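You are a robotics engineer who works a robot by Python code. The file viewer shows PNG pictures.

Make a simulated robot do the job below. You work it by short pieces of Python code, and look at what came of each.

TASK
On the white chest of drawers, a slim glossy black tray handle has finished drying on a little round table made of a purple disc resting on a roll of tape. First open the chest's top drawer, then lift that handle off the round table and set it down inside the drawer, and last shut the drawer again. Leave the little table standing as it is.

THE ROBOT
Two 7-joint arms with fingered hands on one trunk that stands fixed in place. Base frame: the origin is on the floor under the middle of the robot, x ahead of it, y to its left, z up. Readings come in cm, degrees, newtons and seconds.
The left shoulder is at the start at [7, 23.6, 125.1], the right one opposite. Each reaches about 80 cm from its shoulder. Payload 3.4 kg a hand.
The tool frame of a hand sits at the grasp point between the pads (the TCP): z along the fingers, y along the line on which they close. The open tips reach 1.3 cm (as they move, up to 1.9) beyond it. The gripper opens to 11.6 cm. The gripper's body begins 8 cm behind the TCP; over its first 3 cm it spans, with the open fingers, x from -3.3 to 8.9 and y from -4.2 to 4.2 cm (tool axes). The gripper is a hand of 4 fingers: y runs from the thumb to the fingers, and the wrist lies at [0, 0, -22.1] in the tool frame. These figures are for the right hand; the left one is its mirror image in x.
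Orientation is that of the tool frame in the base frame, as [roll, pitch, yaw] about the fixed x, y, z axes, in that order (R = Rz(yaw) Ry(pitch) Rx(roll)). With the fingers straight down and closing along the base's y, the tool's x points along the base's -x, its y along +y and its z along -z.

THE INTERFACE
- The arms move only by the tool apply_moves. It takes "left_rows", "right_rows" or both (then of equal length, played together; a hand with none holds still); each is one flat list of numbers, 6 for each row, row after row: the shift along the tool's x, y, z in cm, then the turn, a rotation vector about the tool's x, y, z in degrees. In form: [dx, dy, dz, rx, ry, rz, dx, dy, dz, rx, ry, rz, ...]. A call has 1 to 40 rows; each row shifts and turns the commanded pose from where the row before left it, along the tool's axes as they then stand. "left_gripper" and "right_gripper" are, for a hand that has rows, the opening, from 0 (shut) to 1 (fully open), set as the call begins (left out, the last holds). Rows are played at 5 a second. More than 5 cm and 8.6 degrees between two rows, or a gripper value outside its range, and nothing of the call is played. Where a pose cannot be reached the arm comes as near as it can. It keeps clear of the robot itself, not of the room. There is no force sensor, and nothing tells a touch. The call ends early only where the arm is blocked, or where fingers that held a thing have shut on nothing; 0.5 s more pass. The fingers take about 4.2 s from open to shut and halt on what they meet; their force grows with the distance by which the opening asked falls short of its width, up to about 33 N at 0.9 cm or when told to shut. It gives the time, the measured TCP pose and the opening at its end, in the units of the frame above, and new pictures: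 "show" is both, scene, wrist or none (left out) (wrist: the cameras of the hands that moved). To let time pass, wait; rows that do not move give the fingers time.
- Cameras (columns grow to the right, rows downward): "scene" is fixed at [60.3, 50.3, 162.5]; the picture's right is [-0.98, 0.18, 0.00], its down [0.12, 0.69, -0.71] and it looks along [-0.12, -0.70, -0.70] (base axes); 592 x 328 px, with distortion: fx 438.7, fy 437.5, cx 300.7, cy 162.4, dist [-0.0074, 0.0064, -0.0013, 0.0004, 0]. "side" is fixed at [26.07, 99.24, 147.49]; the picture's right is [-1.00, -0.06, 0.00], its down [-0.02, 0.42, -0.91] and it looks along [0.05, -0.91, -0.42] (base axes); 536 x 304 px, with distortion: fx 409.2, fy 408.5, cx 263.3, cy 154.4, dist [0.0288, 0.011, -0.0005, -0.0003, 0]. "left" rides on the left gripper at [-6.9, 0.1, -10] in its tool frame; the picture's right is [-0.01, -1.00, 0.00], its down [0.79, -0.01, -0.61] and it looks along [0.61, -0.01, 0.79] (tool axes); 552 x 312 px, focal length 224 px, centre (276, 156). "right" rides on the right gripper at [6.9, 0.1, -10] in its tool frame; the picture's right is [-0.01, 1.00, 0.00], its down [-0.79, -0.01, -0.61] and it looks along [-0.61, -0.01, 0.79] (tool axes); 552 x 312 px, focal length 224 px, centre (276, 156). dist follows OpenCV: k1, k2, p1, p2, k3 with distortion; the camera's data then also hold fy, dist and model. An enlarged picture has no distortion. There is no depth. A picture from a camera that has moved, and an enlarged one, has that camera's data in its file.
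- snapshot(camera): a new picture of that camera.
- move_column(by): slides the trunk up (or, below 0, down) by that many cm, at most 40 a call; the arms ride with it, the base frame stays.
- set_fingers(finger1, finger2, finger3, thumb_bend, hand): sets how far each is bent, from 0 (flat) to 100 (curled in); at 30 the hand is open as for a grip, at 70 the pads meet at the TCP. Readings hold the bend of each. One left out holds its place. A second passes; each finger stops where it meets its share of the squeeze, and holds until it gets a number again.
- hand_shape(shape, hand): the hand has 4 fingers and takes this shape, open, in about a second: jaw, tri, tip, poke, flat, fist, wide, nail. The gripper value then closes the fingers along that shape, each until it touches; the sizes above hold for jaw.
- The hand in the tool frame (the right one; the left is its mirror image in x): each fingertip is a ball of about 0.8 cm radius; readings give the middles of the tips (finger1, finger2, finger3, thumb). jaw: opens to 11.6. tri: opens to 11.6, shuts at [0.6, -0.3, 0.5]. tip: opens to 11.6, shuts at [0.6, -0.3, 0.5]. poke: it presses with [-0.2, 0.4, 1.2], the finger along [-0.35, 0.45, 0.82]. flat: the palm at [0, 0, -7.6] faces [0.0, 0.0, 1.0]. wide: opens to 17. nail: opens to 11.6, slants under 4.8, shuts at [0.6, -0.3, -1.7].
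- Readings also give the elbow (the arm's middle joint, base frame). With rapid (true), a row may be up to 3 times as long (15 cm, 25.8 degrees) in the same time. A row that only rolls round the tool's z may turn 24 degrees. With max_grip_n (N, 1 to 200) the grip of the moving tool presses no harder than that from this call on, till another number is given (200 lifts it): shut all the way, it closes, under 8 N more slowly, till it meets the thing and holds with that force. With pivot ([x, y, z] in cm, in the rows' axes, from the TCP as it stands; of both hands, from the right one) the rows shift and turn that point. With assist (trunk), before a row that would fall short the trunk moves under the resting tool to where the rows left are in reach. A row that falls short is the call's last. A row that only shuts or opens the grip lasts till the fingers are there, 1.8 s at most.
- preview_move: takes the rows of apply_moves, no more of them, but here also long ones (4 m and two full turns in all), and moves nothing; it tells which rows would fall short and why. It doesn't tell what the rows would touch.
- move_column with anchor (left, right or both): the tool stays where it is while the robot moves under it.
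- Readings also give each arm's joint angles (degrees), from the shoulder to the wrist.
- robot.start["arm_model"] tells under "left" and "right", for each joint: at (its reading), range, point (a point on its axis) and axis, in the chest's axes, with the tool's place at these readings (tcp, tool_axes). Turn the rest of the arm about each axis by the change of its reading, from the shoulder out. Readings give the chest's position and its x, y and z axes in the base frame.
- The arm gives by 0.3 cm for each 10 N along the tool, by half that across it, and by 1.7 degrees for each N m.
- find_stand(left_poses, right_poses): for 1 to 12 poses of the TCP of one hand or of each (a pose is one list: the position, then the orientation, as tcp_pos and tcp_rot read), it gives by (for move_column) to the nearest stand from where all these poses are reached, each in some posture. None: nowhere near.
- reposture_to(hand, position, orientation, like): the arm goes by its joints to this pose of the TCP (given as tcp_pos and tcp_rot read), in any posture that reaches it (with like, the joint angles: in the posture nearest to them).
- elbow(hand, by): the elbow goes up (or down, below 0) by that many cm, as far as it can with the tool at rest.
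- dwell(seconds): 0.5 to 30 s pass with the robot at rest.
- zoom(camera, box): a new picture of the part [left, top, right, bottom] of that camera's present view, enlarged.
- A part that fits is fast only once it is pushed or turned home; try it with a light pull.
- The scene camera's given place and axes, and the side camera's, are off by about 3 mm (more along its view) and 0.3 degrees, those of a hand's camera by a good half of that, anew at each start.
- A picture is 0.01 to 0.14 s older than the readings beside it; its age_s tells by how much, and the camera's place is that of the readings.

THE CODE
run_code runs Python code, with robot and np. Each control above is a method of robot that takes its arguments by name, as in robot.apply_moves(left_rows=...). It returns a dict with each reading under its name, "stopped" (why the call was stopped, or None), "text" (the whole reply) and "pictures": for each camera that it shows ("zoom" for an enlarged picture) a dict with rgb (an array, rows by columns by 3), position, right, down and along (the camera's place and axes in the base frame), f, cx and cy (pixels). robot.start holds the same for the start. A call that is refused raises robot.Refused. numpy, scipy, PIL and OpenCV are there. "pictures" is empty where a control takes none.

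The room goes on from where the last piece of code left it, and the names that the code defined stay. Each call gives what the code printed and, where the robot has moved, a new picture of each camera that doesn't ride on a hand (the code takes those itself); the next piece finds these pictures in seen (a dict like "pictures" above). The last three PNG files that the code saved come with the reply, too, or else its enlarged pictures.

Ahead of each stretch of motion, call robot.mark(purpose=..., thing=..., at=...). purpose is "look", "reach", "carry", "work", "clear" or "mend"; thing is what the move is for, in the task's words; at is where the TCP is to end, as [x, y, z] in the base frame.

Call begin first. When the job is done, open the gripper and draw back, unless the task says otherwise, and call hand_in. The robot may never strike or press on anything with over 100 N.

Request:
begin()

```text
The code runs in /workdir/runs/start0.
time_s: 0.0
left_tcp_pos: [47.38, -2.22, 117.94]
left_tcp_rot: [179.9, 0.1, -180.0]
left_width: 11.58
left_shape: jaw
left_bend: [30.0, 30.0, 30.0, 30.0]
left_fingertips: [[-1.91, 6.6, 0.52], [1.82, 6.62, 0.45], [1.86, -6.57, 0.57], [-1.88, -6.63, 0.5]]
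left_joint angles: [115.4, 7.1, -96.7, 72.6, -65.0, 94.4, -25.0]
left_elbow: [32.1, 23.98, 136.55]
right_tcp_pos: [39.2, -41.28, 107.35]
right_tcp_rot: [180.0, -0.1, -180.0]
right_width: 11.62
right_shape: jaw
right_bend: [30.0, 30.0, 30.0, 30.0]
right_fingertips: [[1.9, 6.62, 0.49], [-1.88, 6.66, 0.53], [-1.92, -6.59, 0.5], [1.87, -6.67, 0.47]]
right_joint angles: [20.1, 83.6, -8.5, 113.0, -91.1, 103.2, 114.4]
right_elbow: [10.88, -50.69, 122.62]
trunk travel left (down, up): [-75.7, 18.3]
chest position: [0.29, -0.24, 125.01]
chest axes: [[1.0, 0.0, -0.0025], [0.0, 1.0, 0.0016], [0.0025, -0.0016, 1.0]]
at 0 s; pictures: scene, side
```

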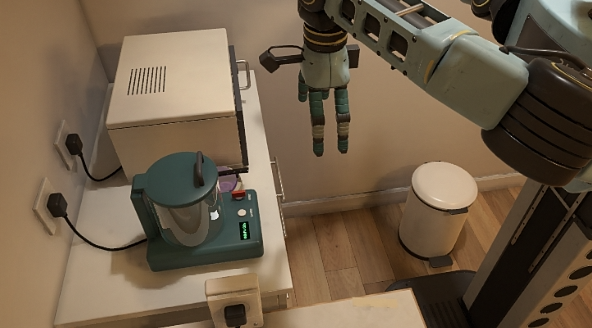

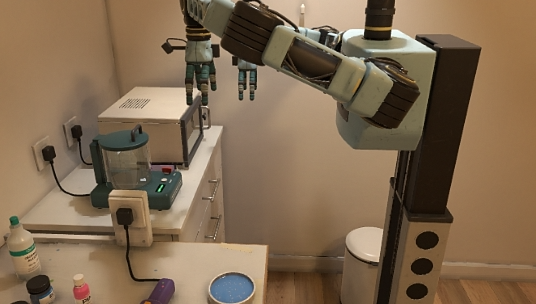

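```python
from PIL import Image
import json
def save(p,name,s=1):
    im=Image.fromarray(np.asarray(p['rgb']).astype(np.uint8))
    if s!=1: im=im.resize((int(im.width*s),int(im.height*s)),Image.LANCZOS)
    im.save(name)
print(robot.start.keys())
print(robot.start['arm_model'])
L=robot.snapshot(camera='left'); R=robot.snapshot(camera='right')
print(L['text'])
for k,v in L['pictures']['left'].items():
    if k!='rgb': print(k,v)
save(L['pictures']['left'],'l.png',2); save(R['pictures']['right'],'r.png',2)
z=robot.zoom(camera='scene',box=[190,130,310,240])
save(z['pictures']['zoom'],'z.png')
print(z['pictures']['zoom']['rgb'].shape)
```

```text
dict_keys(['stopped', 'text', 'time_s', 'left_tcp_pos', 'left_tcp_rot', 'left_width', 'left_shape', 'left_bend', 'left_fingertips', 'left_joint angles', 'left_elbow', 'right_tcp_pos', 'right_tcp_rot', 'right_width', 'right_shape', 'right_bend', 'right_fingertips', 'right_joint angles', 'right_elbow', 'trunk travel left (down, up)', 'chest position', 'chest axes', 'pictures', 'arm_model'])
{'left': {'at': [115.41, 7.11, -96.68, 72.55, -65.03, 94.39, -25.05], 'range': [[-66.0, 170.0], [-23.0, 147.0], [-147.0, 147.0], [2.0, 144.0], [-164.0, 164.0], [-115.0, 115.0], [-172.0, 172.0]], 'point': [[6.69, 17.12, 0.0], [6.69, 23.81, -0.01], [14.03, 24.84, 3.5], [31.63, 24.39, 11.55], [38.04, 16.81, 13.54], [46.75, -1.82, 15.2], [46.78, -1.84, 9.7]], 'axis': [[0.0, -1.0, 0.0016], [-0.4314, 0.0015, 0.9022], [-0.8952, -0.1245, -0.4279], [0.4155, 0.1139, -0.9024], [-0.4221, 0.903, -0.0804], [0.9058, 0.4237, 0.0028], [-0.0042, 0.0023, 1.0]], 'slides': [False, False, False, False, False, False, False], 'tcp': [46.85, -1.87, -6.94], 'tool_axes': [[-1.0, -0.0004, -0.0042], [-0.0004, 1.0, -0.0023], [0.0042, -0.0023, -1.0]]}, 'right': {'at': [20.14,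 83.55, -8.45, 113.01, -91.1, 103.18, 114.42], 'range': [[-66.0, 170.0], [-23.0, 147.0], [-147.0, 147.0], [2.0, 144.0], [-164.0, 164.0], [-115.0, 115.0], [-172.0, 172.0]], 'point': [[6.69, -16.71, 0.05], [6.69, -23.4, 0.06], [7.01, -31.56, -0.79], [10.56, -50.54, -2.18], [20.35, -49.22, 0.01], [38.63, -40.88, 4.76], [38.65, -40.9, -0.74]], 'axis': [[0.0, -1.0, 0.0016], [-0.938, -0.0006, -0.3467], [0.0389, -0.9938, -0.1037], [-0.203, -0.1094, 0.9731], [0.8854, 0.4039, 0.2301], [-0.4143, 0.9102, -0.0038], [0.0036, -0.0025, -1.0]], 'slides': [False, False, False, False, False, False, False], 'tcp': [38.71, -40.94, -17.38], 'tool_axes': [[-1.0, -0.0009, -0.0036], [-0.0009, 1.0, -0.0025], [0.0036, -0.0025, -1.0]]}}
taken
position [ 54.36  -2.34 127.97]
right [ 0.0083 -1.     -0.0014]
down [-0.7943 -0.0074  0.6075]
along [-0.6075 -0.0039 -0.7944]
f 223.8
cx 276.0
cy 156.0
age_s 0.027
(328, 592, 3)
at 0 s; pictures: l.png, r.png, z.png
```

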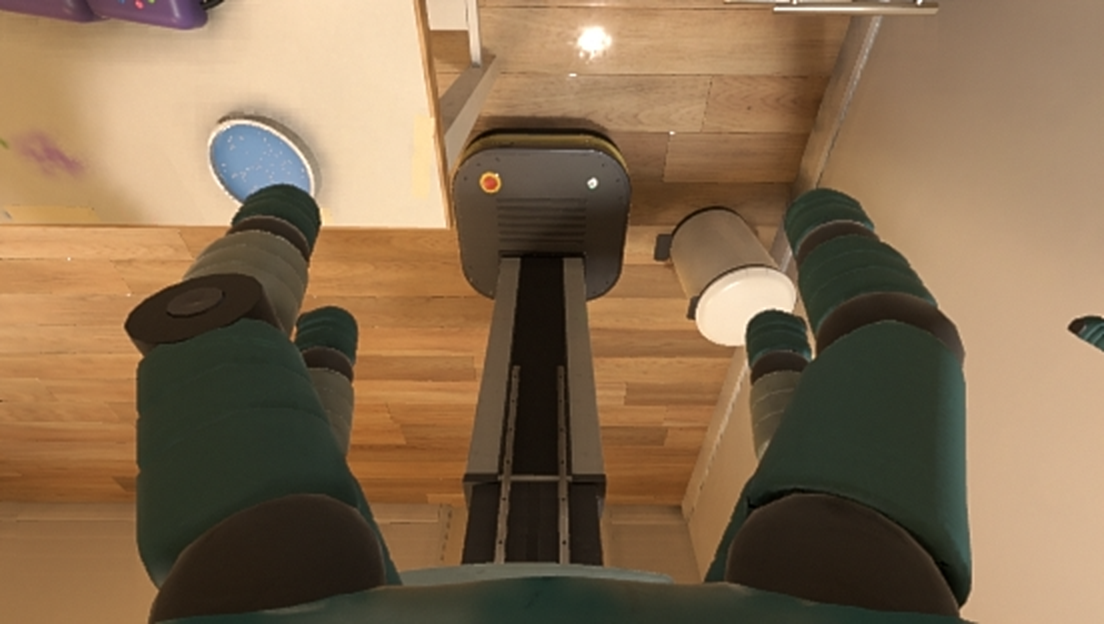

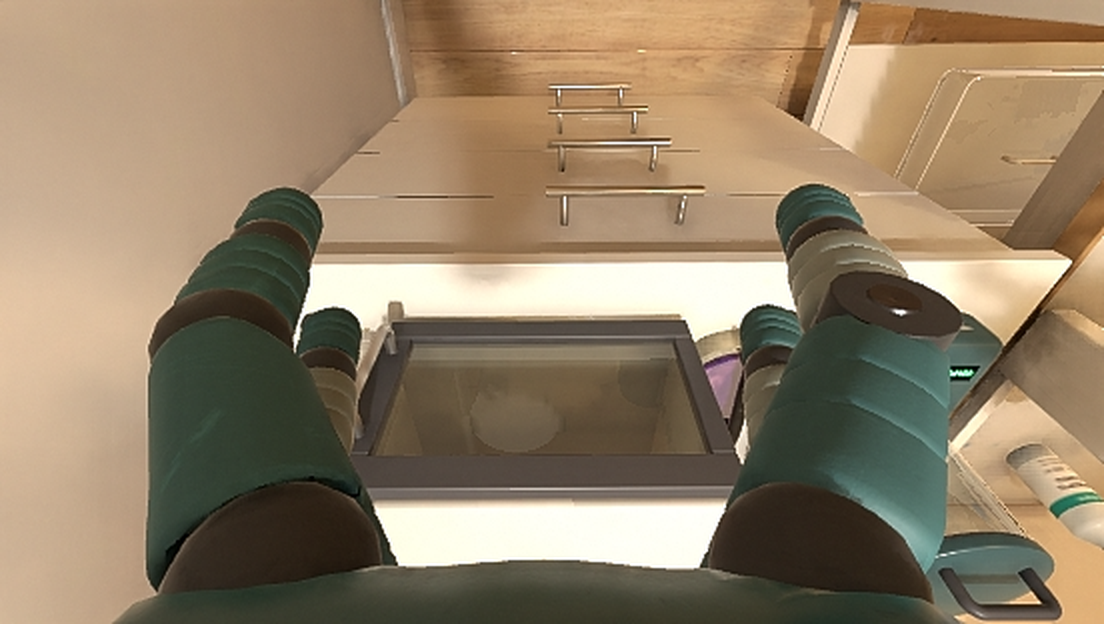

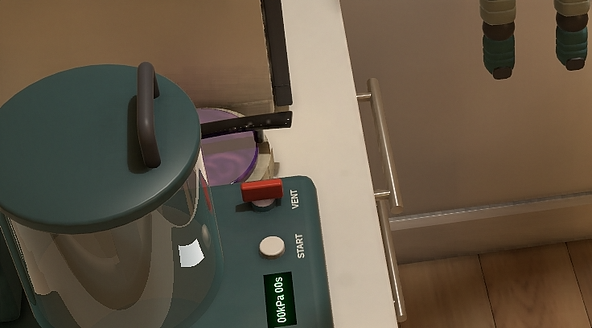

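```python
def Z(cam,box,name,s=2):
    z=robot.zoom(camera=cam,box=box)['pictures']['zoom']
    save(z,name,s)
    print(name,z['rgb'].shape,{k:v for k,v in z.items() if k!='rgb'})
    return z
z1=Z('scene',[200,160,272,200],'z1.png')
z2=Z('side',[130,140,220,191],'z2.png')
z3=Z('right',[320,150,420,250],'z3.png')
```

```text
z1.png (328, 592, 3) {'position': array([ 60.3,  50.3, 162.5]), 'right': array([-0.9845,  0.1757,  0.    ]), 'down': array([ 0.1238,  0.6939, -0.7093]), 'along': array([-0.1246, -0.6983, -0.7049]), 'f': 3582.4, 'cx': 824.4, 'cy': 19.4, 'age_s': 0.039}
z2.png (306, 536, 3) {'position': array([ 26.07,  99.24, 147.49]), 'right': array([-0.9984, -0.0569,  0.    ]), 'down': array([-0.024 ,  0.4201, -0.9071]), 'along': array([ 0.0516, -0.9057, -0.4208]), 'f': 2447.1, 'cx': 794.5, 'cy': 86.7, 'age_s': 0.019}
z3.png (312, 552, 3) {'position': array([ 32.37, -41.16, 117.25]), 'right': array([0.0081, 1.    , 0.0011]), 'down': array([ 0.7955, -0.0071,  0.6059]), 'along': array([ 0.6059, -0.004 , -0.7955]), 'f': 698.2, 'cx': -17.3, 'cy': 18.7, 'age_s': 0.03}
at 0 s; pictures: z1.png, z2.png, z3.png
```

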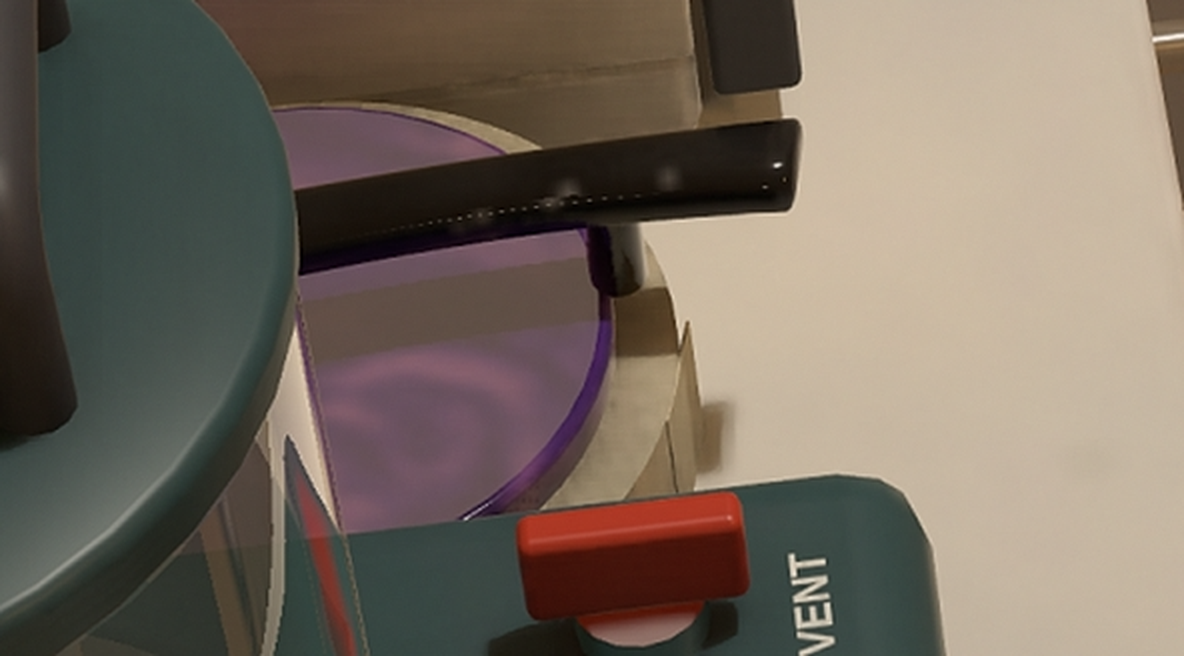

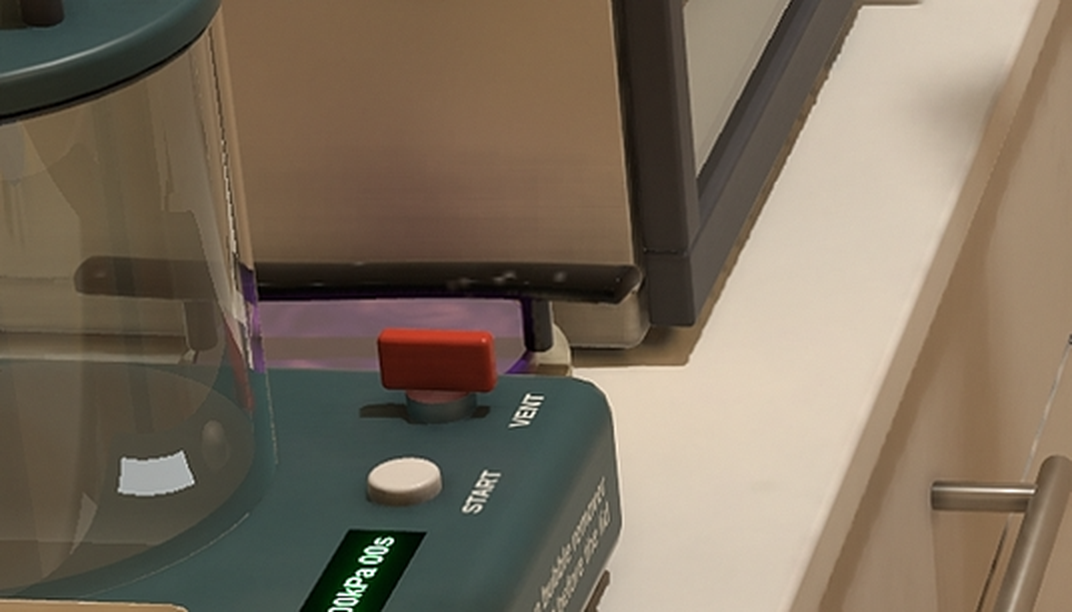

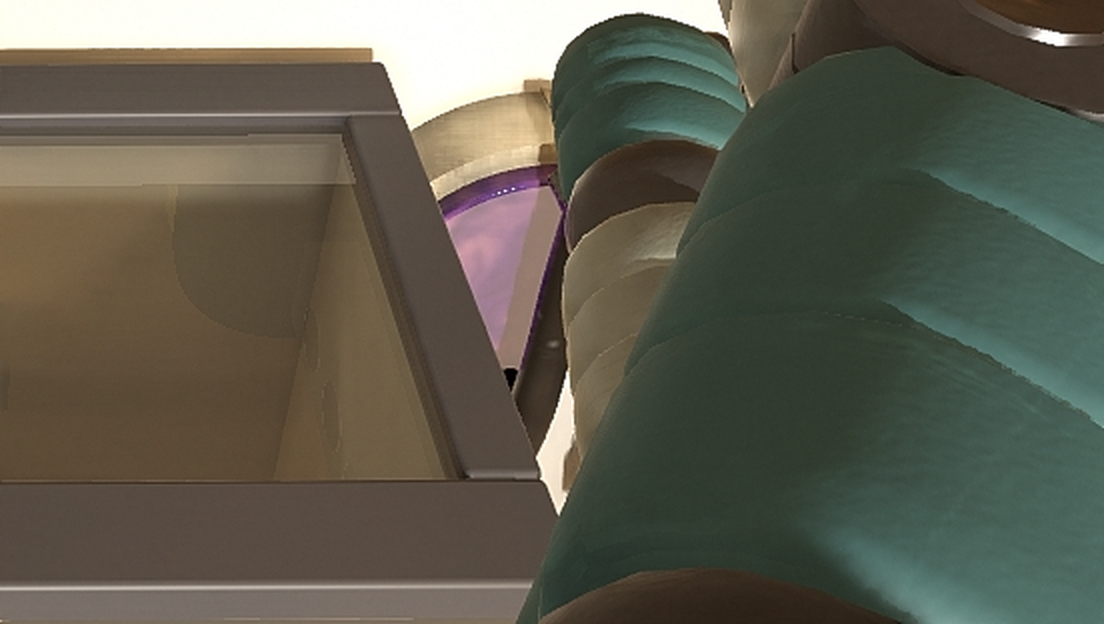

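```python
import cv2
def ray(p,u,v,s=1):
    u=(u+0.5)/s-0.5 if s!=1 else u; v=(v+0.5)/s-0.5 if s!=1 else v
    if 'dist' in p and p['dist'] is not None:
        K=np.array([[p['f'],0,p['cx']],[0,p.get('fy',p['f']),p['cy']],[0,0,1]])
        x,y=cv2.undistortPoints(np.array([[[u,v]]],float),K,np.array(p['dist'],float))[0,0]
    else:
        x=(u-p['cx'])/p['f']; y=(v-p['cy'])/p['f']
    d=np.array(p['along'])+x*np.array(p['right'])+y*np.array(p['down'])
    return np.array(p['position'],float), d/np.linalg.norm(d)
def tri(*rays):
    A=np.zeros((3,3));b=np.zeros(3)
    for o,d in rays:
        M=np.eye(3)-np.outer(d,d);A+=M;b+=M@o
    X=np.linalg.solve(A,b)
    return X.round(2),[round(float(np.linalg.norm(np.cross(X-o,d))),2) for o,d in rays]
def onz(r,z,ax=2):
    o,d=r; return (o+d*(z-o[ax])/d[ax]).round(2)
def proj(p,X,s=1):
    X=np.array(X,float)-p['position']
    x=X@p['right']/(X@p['along']); y=X@p['down']/(X@p['along'])
    u=p['cx']+p['f']*x; v=p['cy']+p.get('fy',p['f'])*y
    return np.round([(u+.5)*s-.5,(v+.5)*s-.5],1)
R0=R['pictures']['right']; L0=L['pictures']['left']
print('bar near end', tri(ray(z1,795,165,2),ray(z2,635,283,2)))
print('leg foot', tri(ray(z1,618,288,2),ray(z2,538,348,2)))
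print('vent knob top', tri(ray(z1,630,508,2),ray(z2,436,333,2)))
z4=Z('scene',[240,140,330,250],'z4.png')
z5=Z('side',[170,160,260,250],'z5.png')
z6=Z('right',[255,30,375,135],'z6.png')
```

```text
bar near end (array([ 60.1 , -24.73,  86.01]), [0.43, 0.43])
leg foot (array([ 63.  , -24.6 ,  83.94]), [0.5, 0.5])
vent knob top (array([ 63.01, -15.68,  88.91]), [0.51, 0.51])
z4.png (328, 592, 3) {'position': array([ 60.3,  50.3, 162.5]), 'right': array([-0.9845,  0.1757,  0.    ]), 'down': array([ 0.1238,  0.6939, -0.7093]), 'along': array([-0.1246, -0.6983, -0.7049]), 'f': 1304.4, 'cx': 342.6, 'cy': 66.6, 'age_s': 0.039}
z5.png (306, 536, 3) {'position': array([ 26.07,  99.24, 147.49]), 'right': array([-0.9984, -0.0569,  0.    ]), 'down': array([-0.024 ,  0.4201, -0.9071]), 'along': array([ 0.0516, -0.9057, -0.4208]), 'f': 1393.4, 'cx': 432.0, 'cy': -19.3, 'age_s': 0.019}
z6.png (312, 552, 3) {'position': array([ 32.37, -41.16, 117.25]), 'right': array([0.0081, 1.    , 0.0011]), 'down': array([ 0.7955, -0.0071,  0.6059]), 'along': array([ 0.6059, -0.004 , -0.7955]), 'f': 665.0, 'cx': 160.1, 'cy': 374.4, 'age_s': 0.03}
at 0 s; pictures: z4.png, z5.png, z6.png
```

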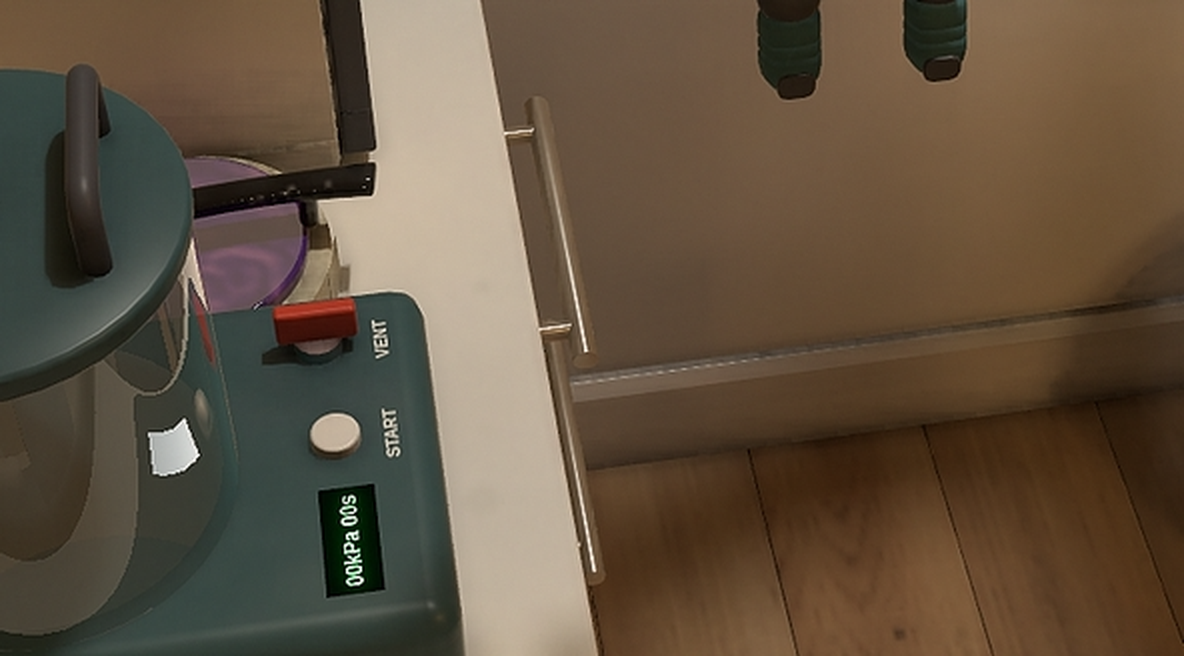

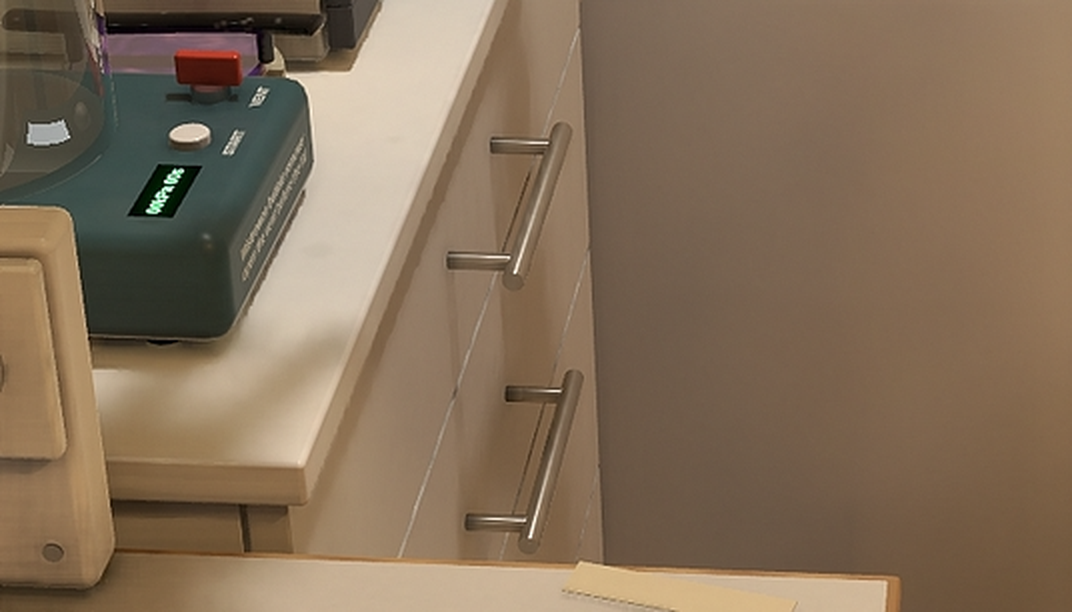

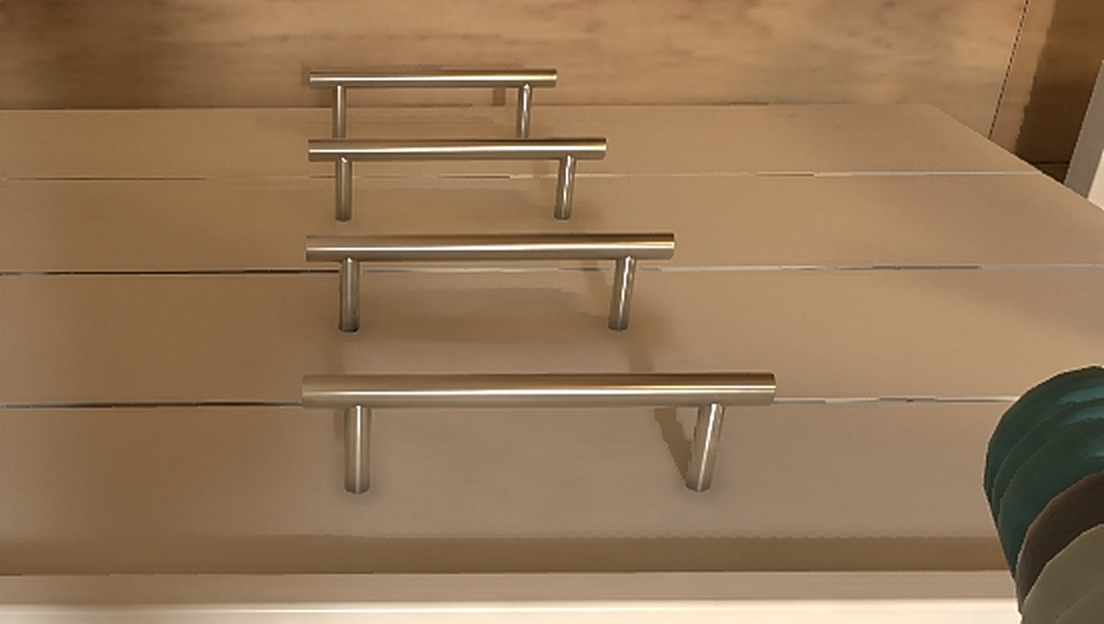

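```python
print('drawer handle +y end', tri(ray(z4,586,358,2),ray(z5,513,281,2),ray(z6,776,388,2)), tri(ray(z4,586,358,2),ray(z6,776,388,2)),tri(ray(z5,513,281,2),ray(z6,776,388,2)))
print('drawer handle -y end', tri(ray(z4,536,102,2),ray(z5,563,129,2),ray(z6,303,391,2)), tri(ray(z4,536,102,2),ray(z6,303,391,2)),tri(ray(z5,563,129,2),ray(z6,303,391,2)))
print('post base +y', tri(ray(z5,449,260,2),ray(z6,698,487,2)))
print('post base -y', tri(ray(z5,492,145,2),ray(z6,357,489,2)))
print('2nd handle +y end', tri(ray(z5,529,545,2),ray(z6,675,246,2)))
print('2nd handle -y end', tri(ray(z5,575,376,2),ray(z6,306,249,2)))
print('top corner +y', tri(ray(z5,304,467,2),ray(R0,1072,260,2)))
z7=Z('scene',[100,10,290,190],'z7.png')
z8=Z('side',[80,75,240,215],'z8.png')
z9=Z('right',[330,100,552,312],'z9.png')
```

```text
drawer handle +y end (array([ 51.31, -25.21,  71.52]), [0.88, 0.74, 0.36]) (array([ 51.03, -25.38,  72.45]), [0.34, 0.34]) (array([ 51.44, -24.74,  70.96]), [0.12, 0.12])
drawer handle -y end (array([ 51.32, -42.17,  71.4 ]), [0.92, 0.73, 0.35]) (array([ 51.  , -42.04,  72.52]), [0.38, 0.38]) (array([ 51.5 , -41.91,  70.73]), [0.12, 0.12])
post base +y (array([ 55.32, -26.89,  70.83]), [0.04, 0.04])
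post base -y (array([ 55.36, -39.9 ,  70.68]), [0.04, 0.04])
2nd handle +y end (array([ 51.45, -24.8 ,  54.05]), [0.14, 0.14])
2nd handle -y end (array([ 51.52, -41.93,  53.78]), [0.14, 0.14])
top corner +y (array([54.05,  6.84, 81.38]), [0.04, 0.04])
z7.png (328, 592, 3) {'position': array([ 60.3,  50.3, 162.5]), 'right': array([-0.9845,  0.1757,  0.    ]), 'down': array([ 0.1238,  0.6939, -0.7093]), 'along': array([-0.1246, -0.6983, -0.7049]), 'f': 796.9, 'cx': 488.3, 'cy': 277.5, 'age_s': 0.039}
z8.png (306, 536, 3) {'position': array([ 26.07,  99.24, 147.49]), 'right': array([-0.9984, -0.0569,  0.    ]), 'down': array([-0.024 ,  0.4201, -0.9071]), 'along': array([ 0.0516, -0.9057, -0.4208]), 'f': 894.9, 'cx': 492.4, 'cy': 173.5, 'age_s': 0.019}
z9.png (312, 552, 3) {'position': array([ 32.37, -41.16, 117.25]), 'right': array([0.0081, 1.    , 0.0011]), 'down': array([ 0.7955, -0.0071,  0.6059]), 'along': array([ 0.6059, -0.004 , -0.7955]), 'f': 329.3, 'cx': 145.8, 'cy': 82.4, 'age_s': 0.03}
at 0 s; pictures: z7.png, z8.png, z9.png
```

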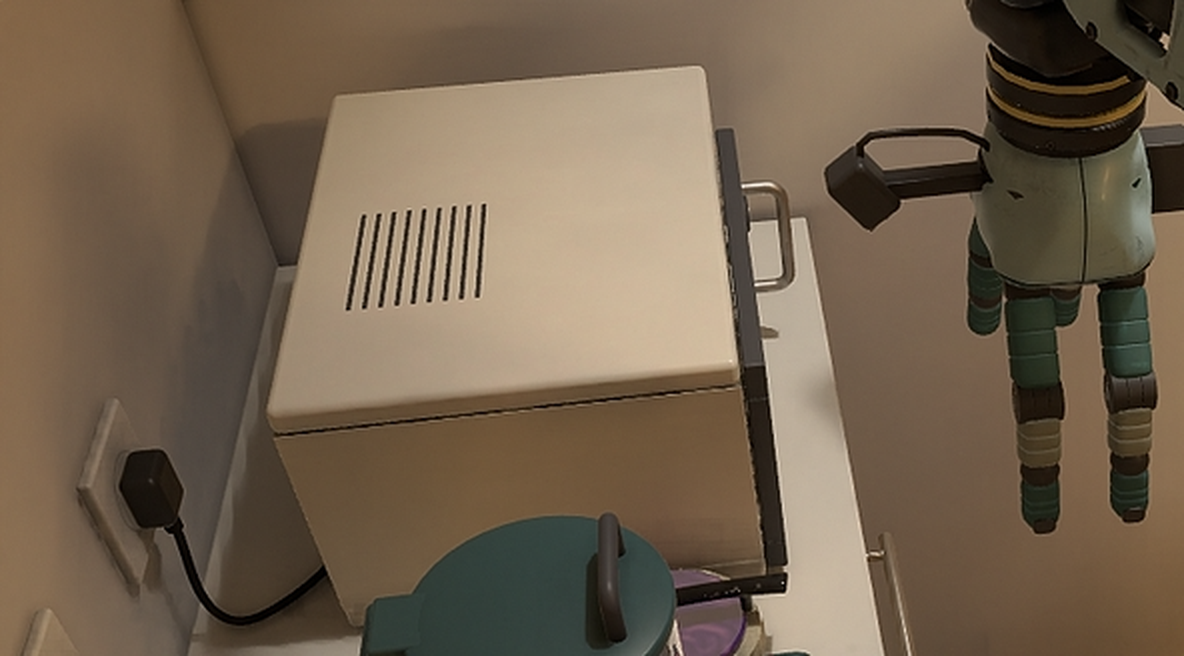

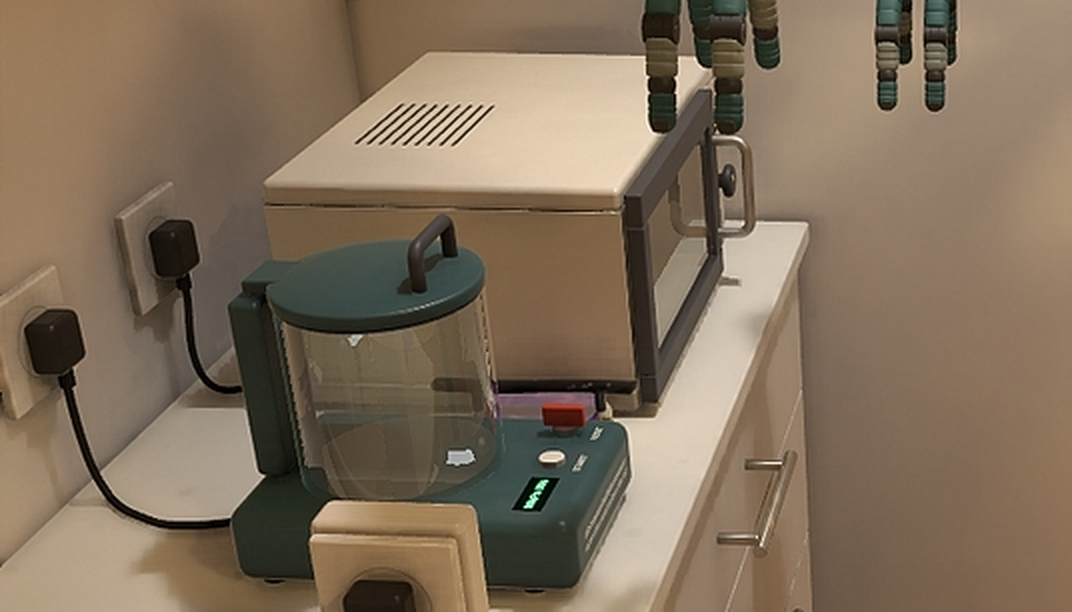

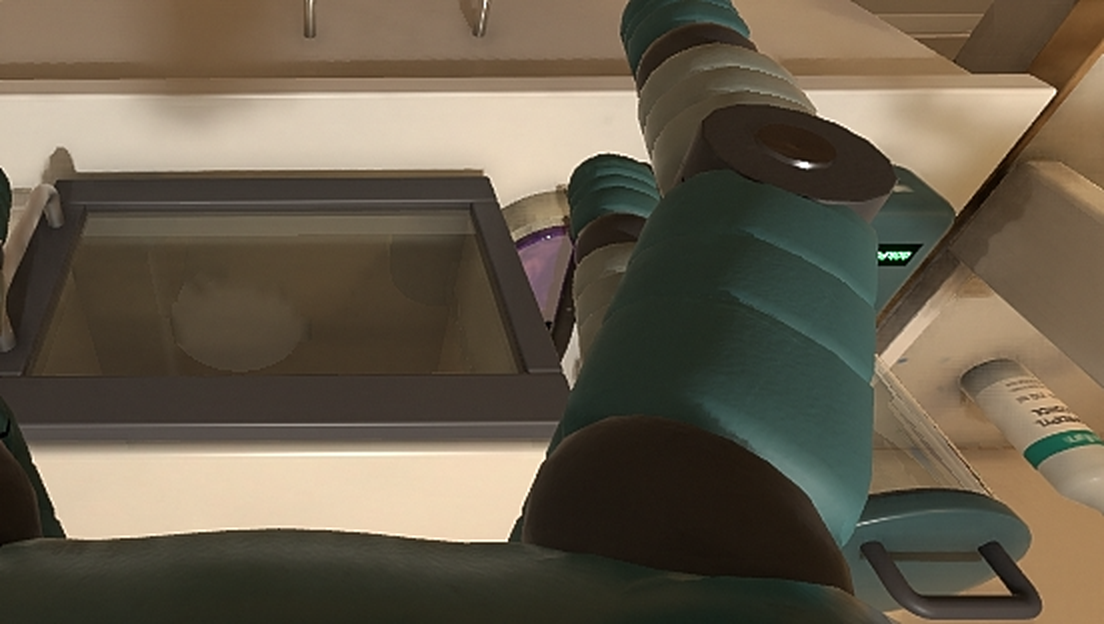

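```python
print('oven top front +y corner', tri(ray(z7,737,365,2),ray(z8,621,193,2)))
print('oven top back +y corner', tri(ray(z7,270,411,2),ray(z8,266,183,2)))
print('oven door bottom +y corner', tri(ray(z1,801,84,2),ray(z2,694,324,2),ray(z3,383,64,2)),tri(ray(z2,694,324,2),ray(z3,383,64,2)))
print('oven door top +y corner', tri(ray(z7,765,364,2),ray(z8,640,196,2)))
print('lid handle +y foot', tri(ray(z7,617,637,2),ray(z8,418,289,2),ray(z9,990,548,2)))
print('lid handle -y foot', tri(ray(z7,617,551,2),ray(z8,450,254,2),ray(z9,872,548,2)))
print('lid centre', tri(ray(z7,546,612,2),ray(z8,376,281,2)))
print('chest top far corner', tri(ray(z7,805,217,2),ray(z8,808,223,2)))
print('pot base front -y top corner', tri(ray(z1,900,490,2),ray(z2,600,385,2)))
print('handle far end', onz(ray(z2,75,278,2),-24.3,1),'far leg',onz(ray(z2,200,348,2),-24.3,1),'near leg',onz(ray(z2,538,348,2),-24.3,1))
print('far leg', tri(ray(z2,200,348,2),ray(z3,510,373,2)))
print('near leg', tri(ray(z2,538,348,2),ray(z3,560,175,2)))
za=Z('side',[135,170,205,210],'za.png')
zb=Z('right',[340,160,390,230],'zb.png')
zc=Z('scene',[160,160,260,215],'zc.png')
```

```text
oven top front +y corner (array([ 61.54, -30.67,  99.96]), [0.45, 0.45])
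oven top back +y corner (array([ 90.03, -31.28,  99.91]), [0.47, 0.47])
oven door bottom +y corner (array([ 59.59, -28.56,  83.19]), [0.75, 0.64, 0.24]) (array([ 59.81, -28.18,  82.72]), [0.01, 0.01])
oven door top +y corner (array([ 59.88, -30.36,  99.95]), [0.57, 0.57])
lid handle +y foot (array([ 68.77,  -5.92, 102.36]), [0.57, 0.52, 0.22])
lid handle -y foot (array([ 68.66, -12.02, 102.41]), [0.65, 0.57, 0.24])
lid centre (array([ 73.06, -10.13, 100.86]), [0.58, 0.58])
chest top far corner (array([ 54.3 , -76.96,  80.26]), [0.8, 0.8])
pot base front -y top corner (array([ 59.28, -17.56,  86.48]), [0.48, 0.48])
handle far end [ 76.66 -24.3   85.65] far leg [ 73.28 -24.3   83.49] near leg [ 63.37 -24.3   83.78]
far leg (array([ 72.39, -21.95,  84.73]), [0.02, 0.02])
near leg (array([ 62.82, -22.53,  84.68]), [0.01, 0.01])
za.png (306, 536, 3) {'position': array([ 26.07,  99.24, 147.49]), 'right': array([-0.9984, -0.0569,  0.    ]), 'down': array([-0.024 ,  0.4201, -0.9071]), 'along': array([ 0.0516, -0.9057, -0.4208]), 'f': 3125.9, 'cx': 978.7, 'cy': -119.0, 'age_s': 0.019}
zb.png (312, 552, 3) {'position': array([ 32.37, -41.16, 117.25]), 'right': array([0.0081, 1.    , 0.0011]), 'down': array([ 0.7955, -0.0071,  0.6059]), 'along': array([ 0.6059, -0.004 , -0.7955]), 'f': 997.4, 'cx': -120.7, 'cy': -17.8, 'age_s': 0.03}
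zc.png (328, 592, 3) {'position': array([ 60.3,  50.3, 162.5]), 'right': array([-0.9845,  0.1757,  0.    ]), 'down': array([ 0.1238,  0.6939, -0.7093]), 'along': array([-0.1246, -0.6983, -0.7049]), 'f': 2590.2, 'cx': 832.1, 'cy': 15.0, 'age_s': 0.039}
at 0 s; pictures: za.png, zb.png, zc.png
```

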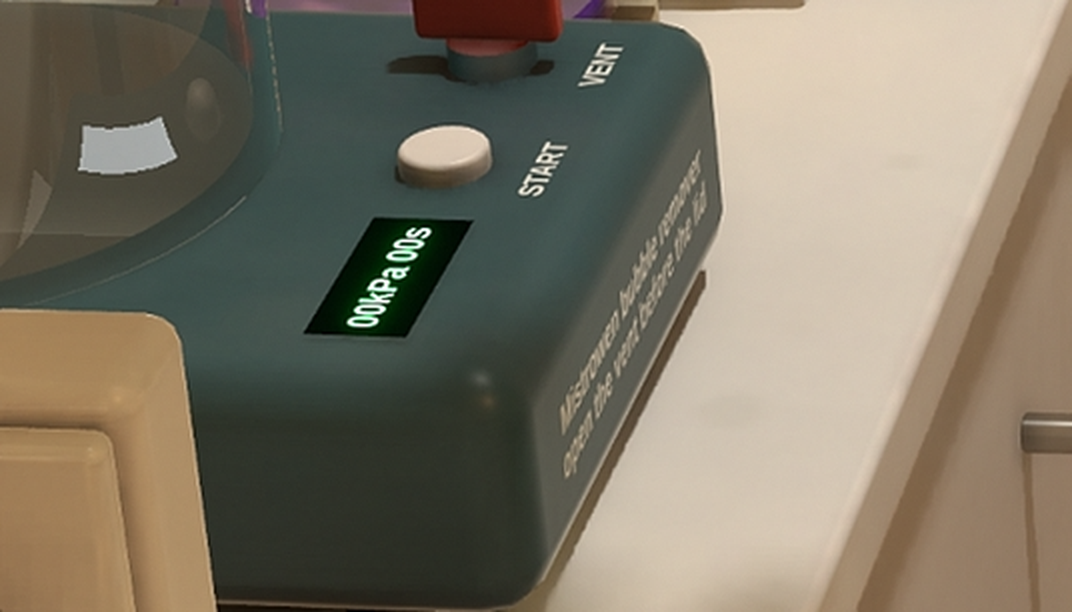

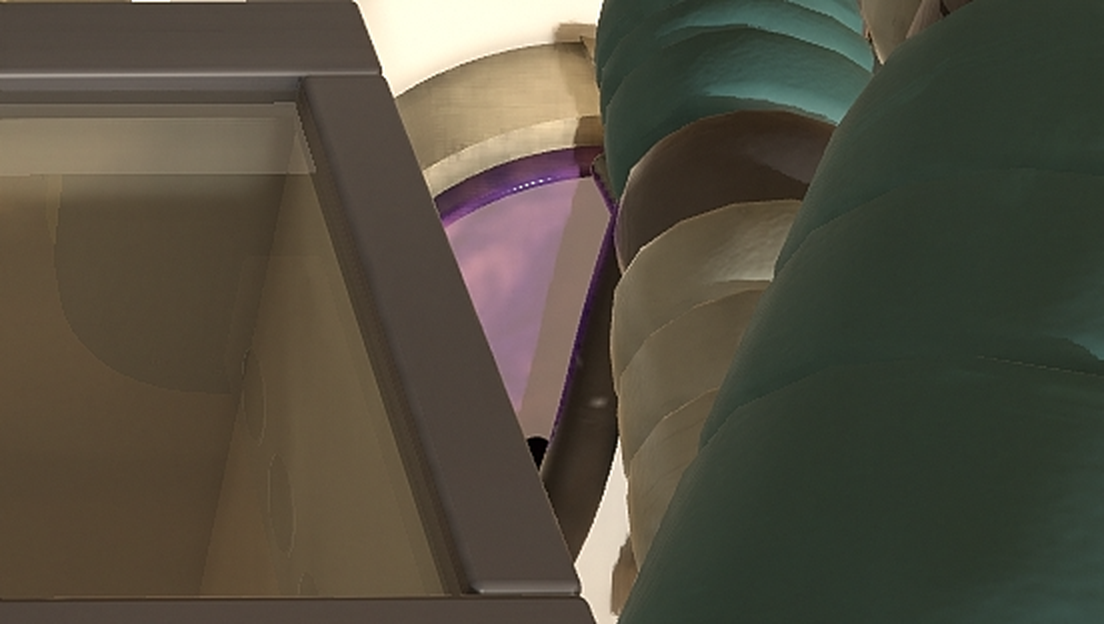

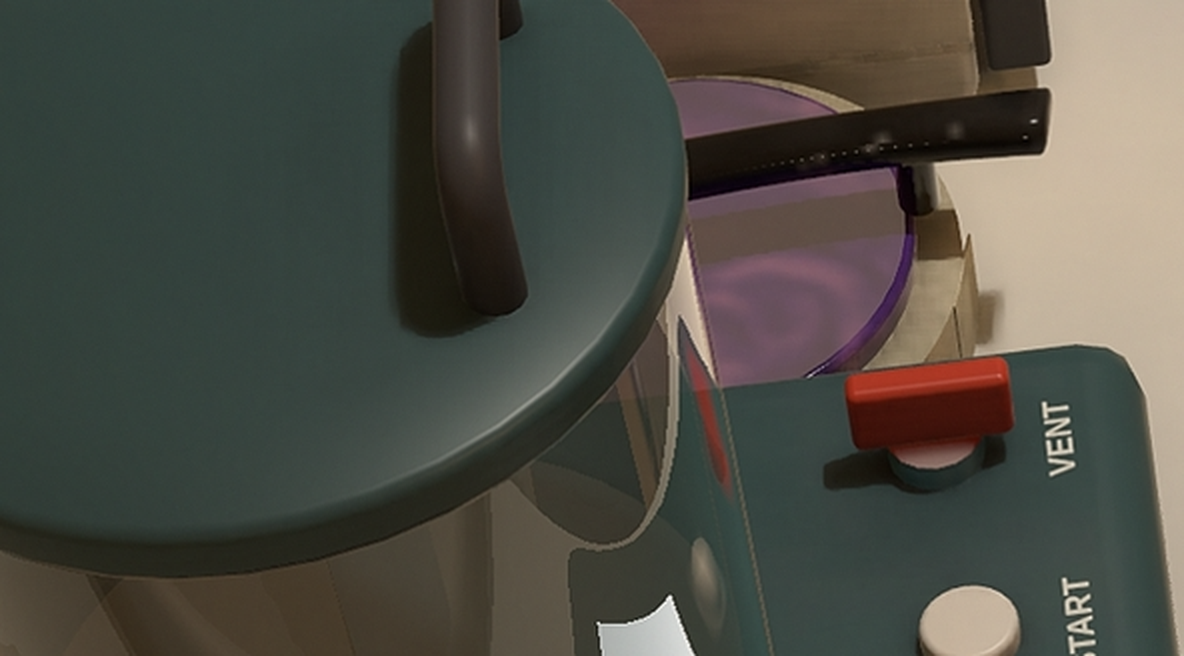

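```python
from scipy.spatial.transform import Rotation as Rot, Slerp
def Rm(rpy): return Rot.from_euler('xyz',rpy,degrees=True).as_matrix()
def rpy(M): return Rot.from_matrix(M).as_euler('xyz',degrees=True).round(2).tolist()
def frame(x,z):
    z=np.array(z,float);z/=np.linalg.norm(z);x=np.array(x,float);x-=z*(x@z);x/=np.linalg.norm(x)
    return np.column_stack([x,np.cross(z,x),z])
def rows_from(poses,p0,M0):
    rows=[];p=np.array(p0,float);M=M0
    for q,N in poses:
        rows+=list(M.T@(np.array(q)-p))+list(Rot.from_matrix(M.T@N).as_rotvec(degrees=True))
        p=np.array(q,float);M=N
    return [float(round(v,4)) for v in rows]
st=robot.start
def cur(): return np.array(st['right_tcp_pos'],float),Rm(st['right_tcp_rot'])
def dn(t): t=np.radians(t); return [np.sin(t),0,-np.cos(t)]
am=robot.start['arm_model']['right']
P=np.array(am['point']);A=np.array(am['axis']);A/=np.linalg.norm(A,axis=1)[:,None]
def fk(q):
    M=np.eye(3);t=np.zeros(3);pts=[]
    for i in range(7):
        pts.append(M@P[i]+t)
        Ri=Rot.from_rotvec(A[i]*np.radians(q[i]-am['at'][i])).as_matrix()
        t=M@(P[i]-Ri@P[i])+t;M=M@Ri
    return M@np.array(am['tcp'])+t,M@np.array(am['tool_axes']).T,np.array(pts)
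for e in [2,10,20,30,40,50]:
    q=list(am['at']);q[3]=e;_,_,pts=fk(q);print(e,np.linalg.norm(pts[5]-pts[1]).round(1))
p0,M0=cur()
for sx in (1,-1):
  for t in (45,60):
    Md=frame([0,sx,0],dn(t))
    r=robot.preview_move(right_rows=rows_from([([45,-33.4,77],Md),([51.5,-33.4,71],Md),([31.5,-33.4,71],Md),([28,-33.4,76],Md)],p0,M0))
    print(sx,t,r['text'])
for t in (0,5,10,15,20):
    Mg=frame([-1,0,0],dn(t))
    print(t,robot.find_stand(right_poses=[[67.5,-22.3,87.5]+rpy(Mg),[67.5,-22.3,92]+rpy(Mg)])['text'])
```

```text
2 57.8
10 58.0
20 57.8
30 57.2
40 56.2
50 54.7
1 45 every row is in reach
right fingertips at the last pose, as now bent (base frame): [[32.9, -31.4, 80.4], [32.9, -35.2, 80.4], [23.6, -35.2, 71.0], [23.6, -31.4, 71.0]]
1 60 every row is in reach
right fingertips at the last pose, as now bent (base frame): [[31.6, -31.4, 81.5], [31.6, -35.2, 81.5], [25.0, -35.2, 70.1], [25.0, -31.4, 70.1]]
-1 45 right hand would fall short: row 1, 2, 3 (row 1: joint 5 at its end (1 is at the shoulder); short by 7.4 cm and 23.0 degrees; another posture of the arm reaches the last pose; with assist the robot looks for a place from which the rows are in reach)
right fingertips at the last pose, as now bent (base frame): [[23.6, -35.2, 71.0], [23.6, -31.4, 71.0], [32.9, -31.4, 80.4], [32.9, -35.2, 80.4]]
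-1 60 right hand would fall short: row 1, 2, 3, 4 (row 1: joint 5 at its end (1 is at the shoulder); short by 12.6 cm and 41.0 degrees; another posture of the arm reaches the last pose; with assist the robot looks for a place from which the rows are in reach)
right fingertips at the last pose, as now bent (base frame): [[25.0, -35.2, 70.1], [25.0, -31.4, 70.1], [31.6, -31.4, 81.5], [31.6, -35.2, 81.5]]
0 by: None
5 by: None
10 by: None
15 by: None
20 by: -10.0
at 0 s; pictures: scene, side
```

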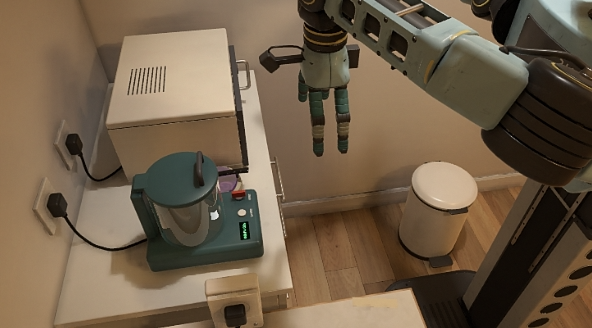

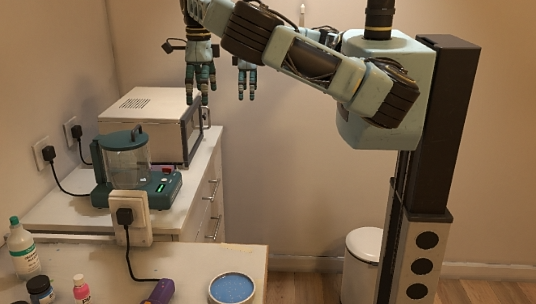

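```python
for x in (63.5,64.5,65.5,66.5):
  out=[]
  for t in (5,8,10,12,15,18):
    Mg=frame([-1,0,0],dn(t))
    out.append((t,robot.find_stand(right_poses=[[x,-22.3,87.5]+rpy(Mg),[x,-22.3,91]+rpy(Mg)])['by']))
  print(x,out)
from scipy.optimize import least_squares
CAM={id(z):n for n,zs in dict(scene=[z1,z4,z7,zc],side=[z2,z5,z8,za],right=[z3,z6,z9,zb,R0]).items() for z in zs}
obs={
 'barend':[(z1,795,165),(z2,635,283)],
 'foot':[(z1,618,283),(z2,538,347)],
 'vent':[(z1,630,508),(z2,436,333)],
 'dh+':[(z4,586,358),(z5,513,281),(z6,776,388)],
 'dh-':[(z4,536,102),(z5,563,129),(z6,303,391)],
 'd2+':[(z4,596,577),(z5,529,545),(z6,675,246)],
 'd2-':[(z5,575,376),(z6,306,249)],
 'pb+':[(z5,449,260),(z6,698,487)],
 'pb-':[(z5,492,145),(z6,357,489)],
 'corner':[(z5,304,467),(R0,1072,260)],
 'door':[(z1,801,84),(z2,694,324),(z3,383,64)],
 'ovtop':[(z7,737,365),(z8,621,193)],
 'ovback':[(z7,270,411),(z8,266,183)],
 'lid+':[(z7,617,637),(z8,418,289),(z9,990,548)],
 'lid-':[(z7,617,551),(z8,450,254),(z9,872,548)],
 'lidc':[(z7,546,612),(z8,376,281)],
 'far':[(z7,805,217),(z8,808,223)],
 'start':[(z4,335,432),(z2,403,474)],
 'potc':[(z1,900,490),(z2,600,385)],
}
names=['scene','side','right'];sig={'scene':(.35,.3),'side':(.35,.3),'right':(.2,.2)}
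def cray(p,u,v,s,c):
    o,d=ray(p,u,v,s);return o+c[:3],Rot.from_rotvec(c[3:],degrees=True).apply(d)
def tri_(rs):
    Am=np.zeros((3,3));b=np.zeros(3)
    for o,d in rs:
        M=np.eye(3)-np.outer(d,d);Am+=M;b+=M@o
    return np.linalg.solve(Am,b)
def res(x):
    C={n:x[6*i:6*i+6] for i,n in enumerate(names)};r=[];X={}
    for n in names: r+=list(C[n][:3]/sig[n][0])+list(C[n][3:]/sig[n][1])
    for k,l in obs.items():
        rs=[cray(p,u,v,2,C[CAM[id(p)]]) for p,u,v in l];X[k]=tri_(rs)
        for o,d in rs: r+=list(np.cross(X[k]-o,d)/0.1)
    for a,b in [('dh+','dh-'),('d2+','d2-'),('pb+','pb-'),('dh+','pb+')]: r.append((X[a][2]-X[b][2])/0.15)
    r.append((X['corner'][2]-X['far'][2])/0.4)
    res.X=X;res.C=C
    return np.array(r)
s=least_squares(res,np.zeros(18));res(s.x)
print(s.cost,{k:v.round(2) for k,v in res.C.items()})
for k,v in res.X.items(): print(k,v.round(2))
CC=res.C
```

```text
63.5 [(5, -10.0), (8, -10.0), (10, -10.0), (12, -10.0), (15, -10.0), (18, -10.0)]
64.5 [(5, None), (8, -10.0), (10, -10.0), (12, -10.0), (15, -10.0), (18, -10.0)]
65.5 [(5, None), (8, None), (10, -10.0), (12, -10.0), (15, -10.0), (18, -10.0)]
66.5 [(5, None), (8, None), (10, None), (12, None), (15, -10.0), (18, -10.0)]
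7.062751415028473 {'scene': array([-0.04,  0.22,  0.04,  0.36,  0.03, -0.03]), 'side': array([ 0.01, -0.14, -0.09, -0.26,  0.04, -0.14]), 'right': array([ 0.01, -0.03,  0.02,  0.01, -0.03,  0.03])}
barend [ 59.56 -22.79  87.31]
foot [ 62.4  -22.71  85.31]
vent [ 62.45 -13.99  90.11]
dh+ [ 51.12 -25.01  71.65]
dh- [ 51.1  -41.91  71.59]
d2+ [ 51.11 -25.    54.84]
d2- [ 51.13 -41.92  54.76]
pb+ [ 54.94 -27.11  71.52]
pb- [ 54.92 -39.93  71.51]
corner [53.81  6.38 81.73]
door [ 59.37 -28.38  83.3 ]
ovtop [ 61.   -28.73 100.95]
ovback [ 88.73 -28.78 101.22]
lid+ [ 68.59  -5.79 102.42]
lid- [ 68.47 -11.9  102.46]
lidc [ 72.36  -8.61 101.83]
far [ 53.76 -73.48  81.9 ]
start [62.23 -9.31 88.42]
potc [ 58.78 -15.83  87.72]
at 0 s; pictures: scene, side
```

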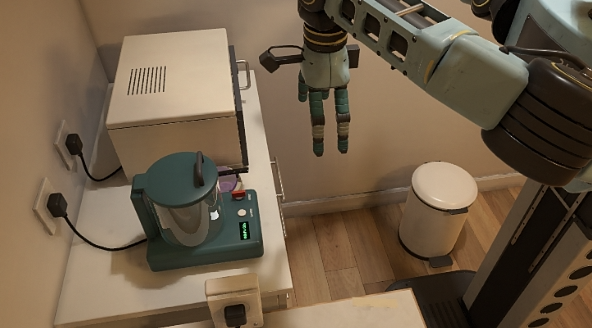

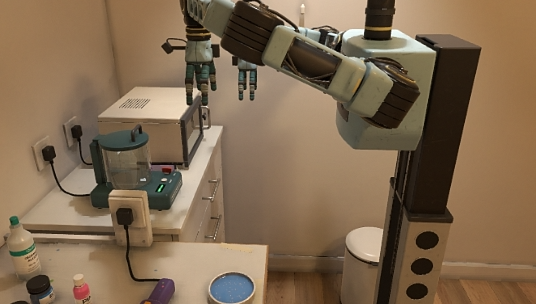

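```python
from scipy.interpolate import CubicSpline, PchipInterpolator
from scipy.spatial.transform import RotationSpline
def path(wps,start=None,v=3.5,w=7.5,nmin=3,ramp=0.3):
    """smooth path through waypoints [(p,M)..]; v cm/row, w deg/row peak"""
    p0,M0=start if start is not None else cur()
    ps=[np.array(p0,float)]+[np.array(p,float) for p,_ in wps];Ms=[M0]+[M for _,M in wps]
    T=[0]
    for i in range(1,len(ps)):
        T.append(T[-1]+max(np.linalg.norm(ps[i]-ps[i-1])/v,np.degrees(Rot.from_matrix(Ms[i-1].T@Ms[i]).magnitude())/w,1e-3))
    T=np.array(T);cs=PchipInterpolator(T,np.array(ps))
    rv=np.array([Rot.from_matrix(M0.T@M).as_rotvec() for M in Ms]);cr=PchipInterpolator(T,rv)
    tt=np.linspace(0,T[-1],600);pp=cs(tt);RR=Rot.from_rotvec(cr(tt))
    ds=np.maximum(np.linalg.norm(np.diff(pp,axis=0),axis=1)/v,np.degrees((RR[:-1].inv()*RR[1:]).magnitude())/w)+1e-9
    S=np.r_[0,np.cumsum(ds)]
    n=max(nmin,int(np.ceil(S[-1]+min(3,S[-1]*ramp/(1-ramp)))))
    k=min(3,n*ramp)
    uu=np.linspace(0,n,2001);vel=np.minimum(1,np.minimum(uu,n-uu)/k);c=np.r_[0,np.cumsum((vel[1:]+vel[:-1])/2)];c/=c[-1]
    ti=np.interp(np.interp(np.arange(1,n+1),uu,c)*S[-1],S,tt)
    poses=[(cs(t),M0@Rot.from_rotvec(cr(t)).as_matrix()) for t in ti]
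    return rows_from(poses,p0,M0),poses
def rep(r):
    print('t',r['time_s'],'stopped',r['stopped'])
    for k in ['right_tcp_pos','right_tcp_rot','right_width','right_bend','right_fingertips','right_joint angles','right_elbow','chest position']: print(' ',k,r.get(k))
def go(wps,grip=None,show=None,extra={},**kw):
    global st
    rows,_=path(wps,**kw)
    pv=robot.preview_move(right_rows=rows)['text']
    if not pv.startswith('every row'):
        print('NOT MOVED',pv);return None
    a=dict(right_rows=rows,**extra)
    if grip is not None:a['right_gripper']=grip
    if show:a['show']=show
    st=robot.apply_moves(**a);print(len(rows)//6,'rows');rep(st);return st
Md=frame([0,1,0],dn(45));H=np.array([51.1,-33.45,71.6])
pre=H-7*Md[:,2]
rows,poses=path([(pre,Md)],start=(p0-[0,0,10],M0))
rr=np.array(rows).reshape(-1,6);print(np.linalg.norm(rr[:,:3],axis=1).round(1),np.linalg.norm(rr[:,3:],axis=1).round(1))
robot.mark(purpose='reach',thing="the top drawer's handle",at=H.tolist())
st=robot.move_column(by=-10);rep(st)
r=go([(pre,Md)],grip=0.42,show='wrist')
W1=r['pictures']['right'];save(W1,'w1.png',2)
```

```text
[0.3 0.8 1.4 1.7 1.7 1.7 1.7 1.7 1.7 1.7 1.7 1.7 1.7 1.7 1.4 0.8 0.3] [1.2 3.5 5.9 7.  7.  7.  7.  7.  7.  7.  7.  7.  7.  7.  5.9 3.5 1.2]
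t 1.9 stopped None
  right_tcp_pos [39.24, -41.31, 97.46]
  right_tcp_rot [179.9, -0.1, -180.0]
  right_width 11.62
  right_bend [30.0, 30.0, 30.0, 30.0]
  right_fingertips [[1.9, 6.62, 0.49], [-1.88, 6.66, 0.53], [-1.92, -6.59, 0.5], [1.87, -6.67, 0.47]]
  right_joint angles [19.9, 83.4, -8.0, 112.9, -91.1, 103.4, 114.3]
  right_elbow [10.89, -50.62, 112.67]
  chest position [0.3, -0.24, 115.08]
17 rows
t 6.7 stopped None
  right_tcp_pos [46.03, -33.41, 76.49]
  right_tcp_rot [135.0, -0.2, 90.4]
  right_width 4.8
  right_bend [53.0, 53.0, 53.0, 53.0]
  right_fingertips [[1.84, 3.25, 0.5], [-1.98, 3.17, 0.54], [-1.87, -3.2, 0.44], [1.95, -3.28, 0.45]]
  right_joint angles [-18.5, 3.1, 17.3, 119.9, -159.9, 59.0, 163.9]
  right_elbow [1.03, -25.67, 88.54]
  chest position [0.34, -0.05, 115.09]
at 7 s; pictures: scene, side, w1.png
```

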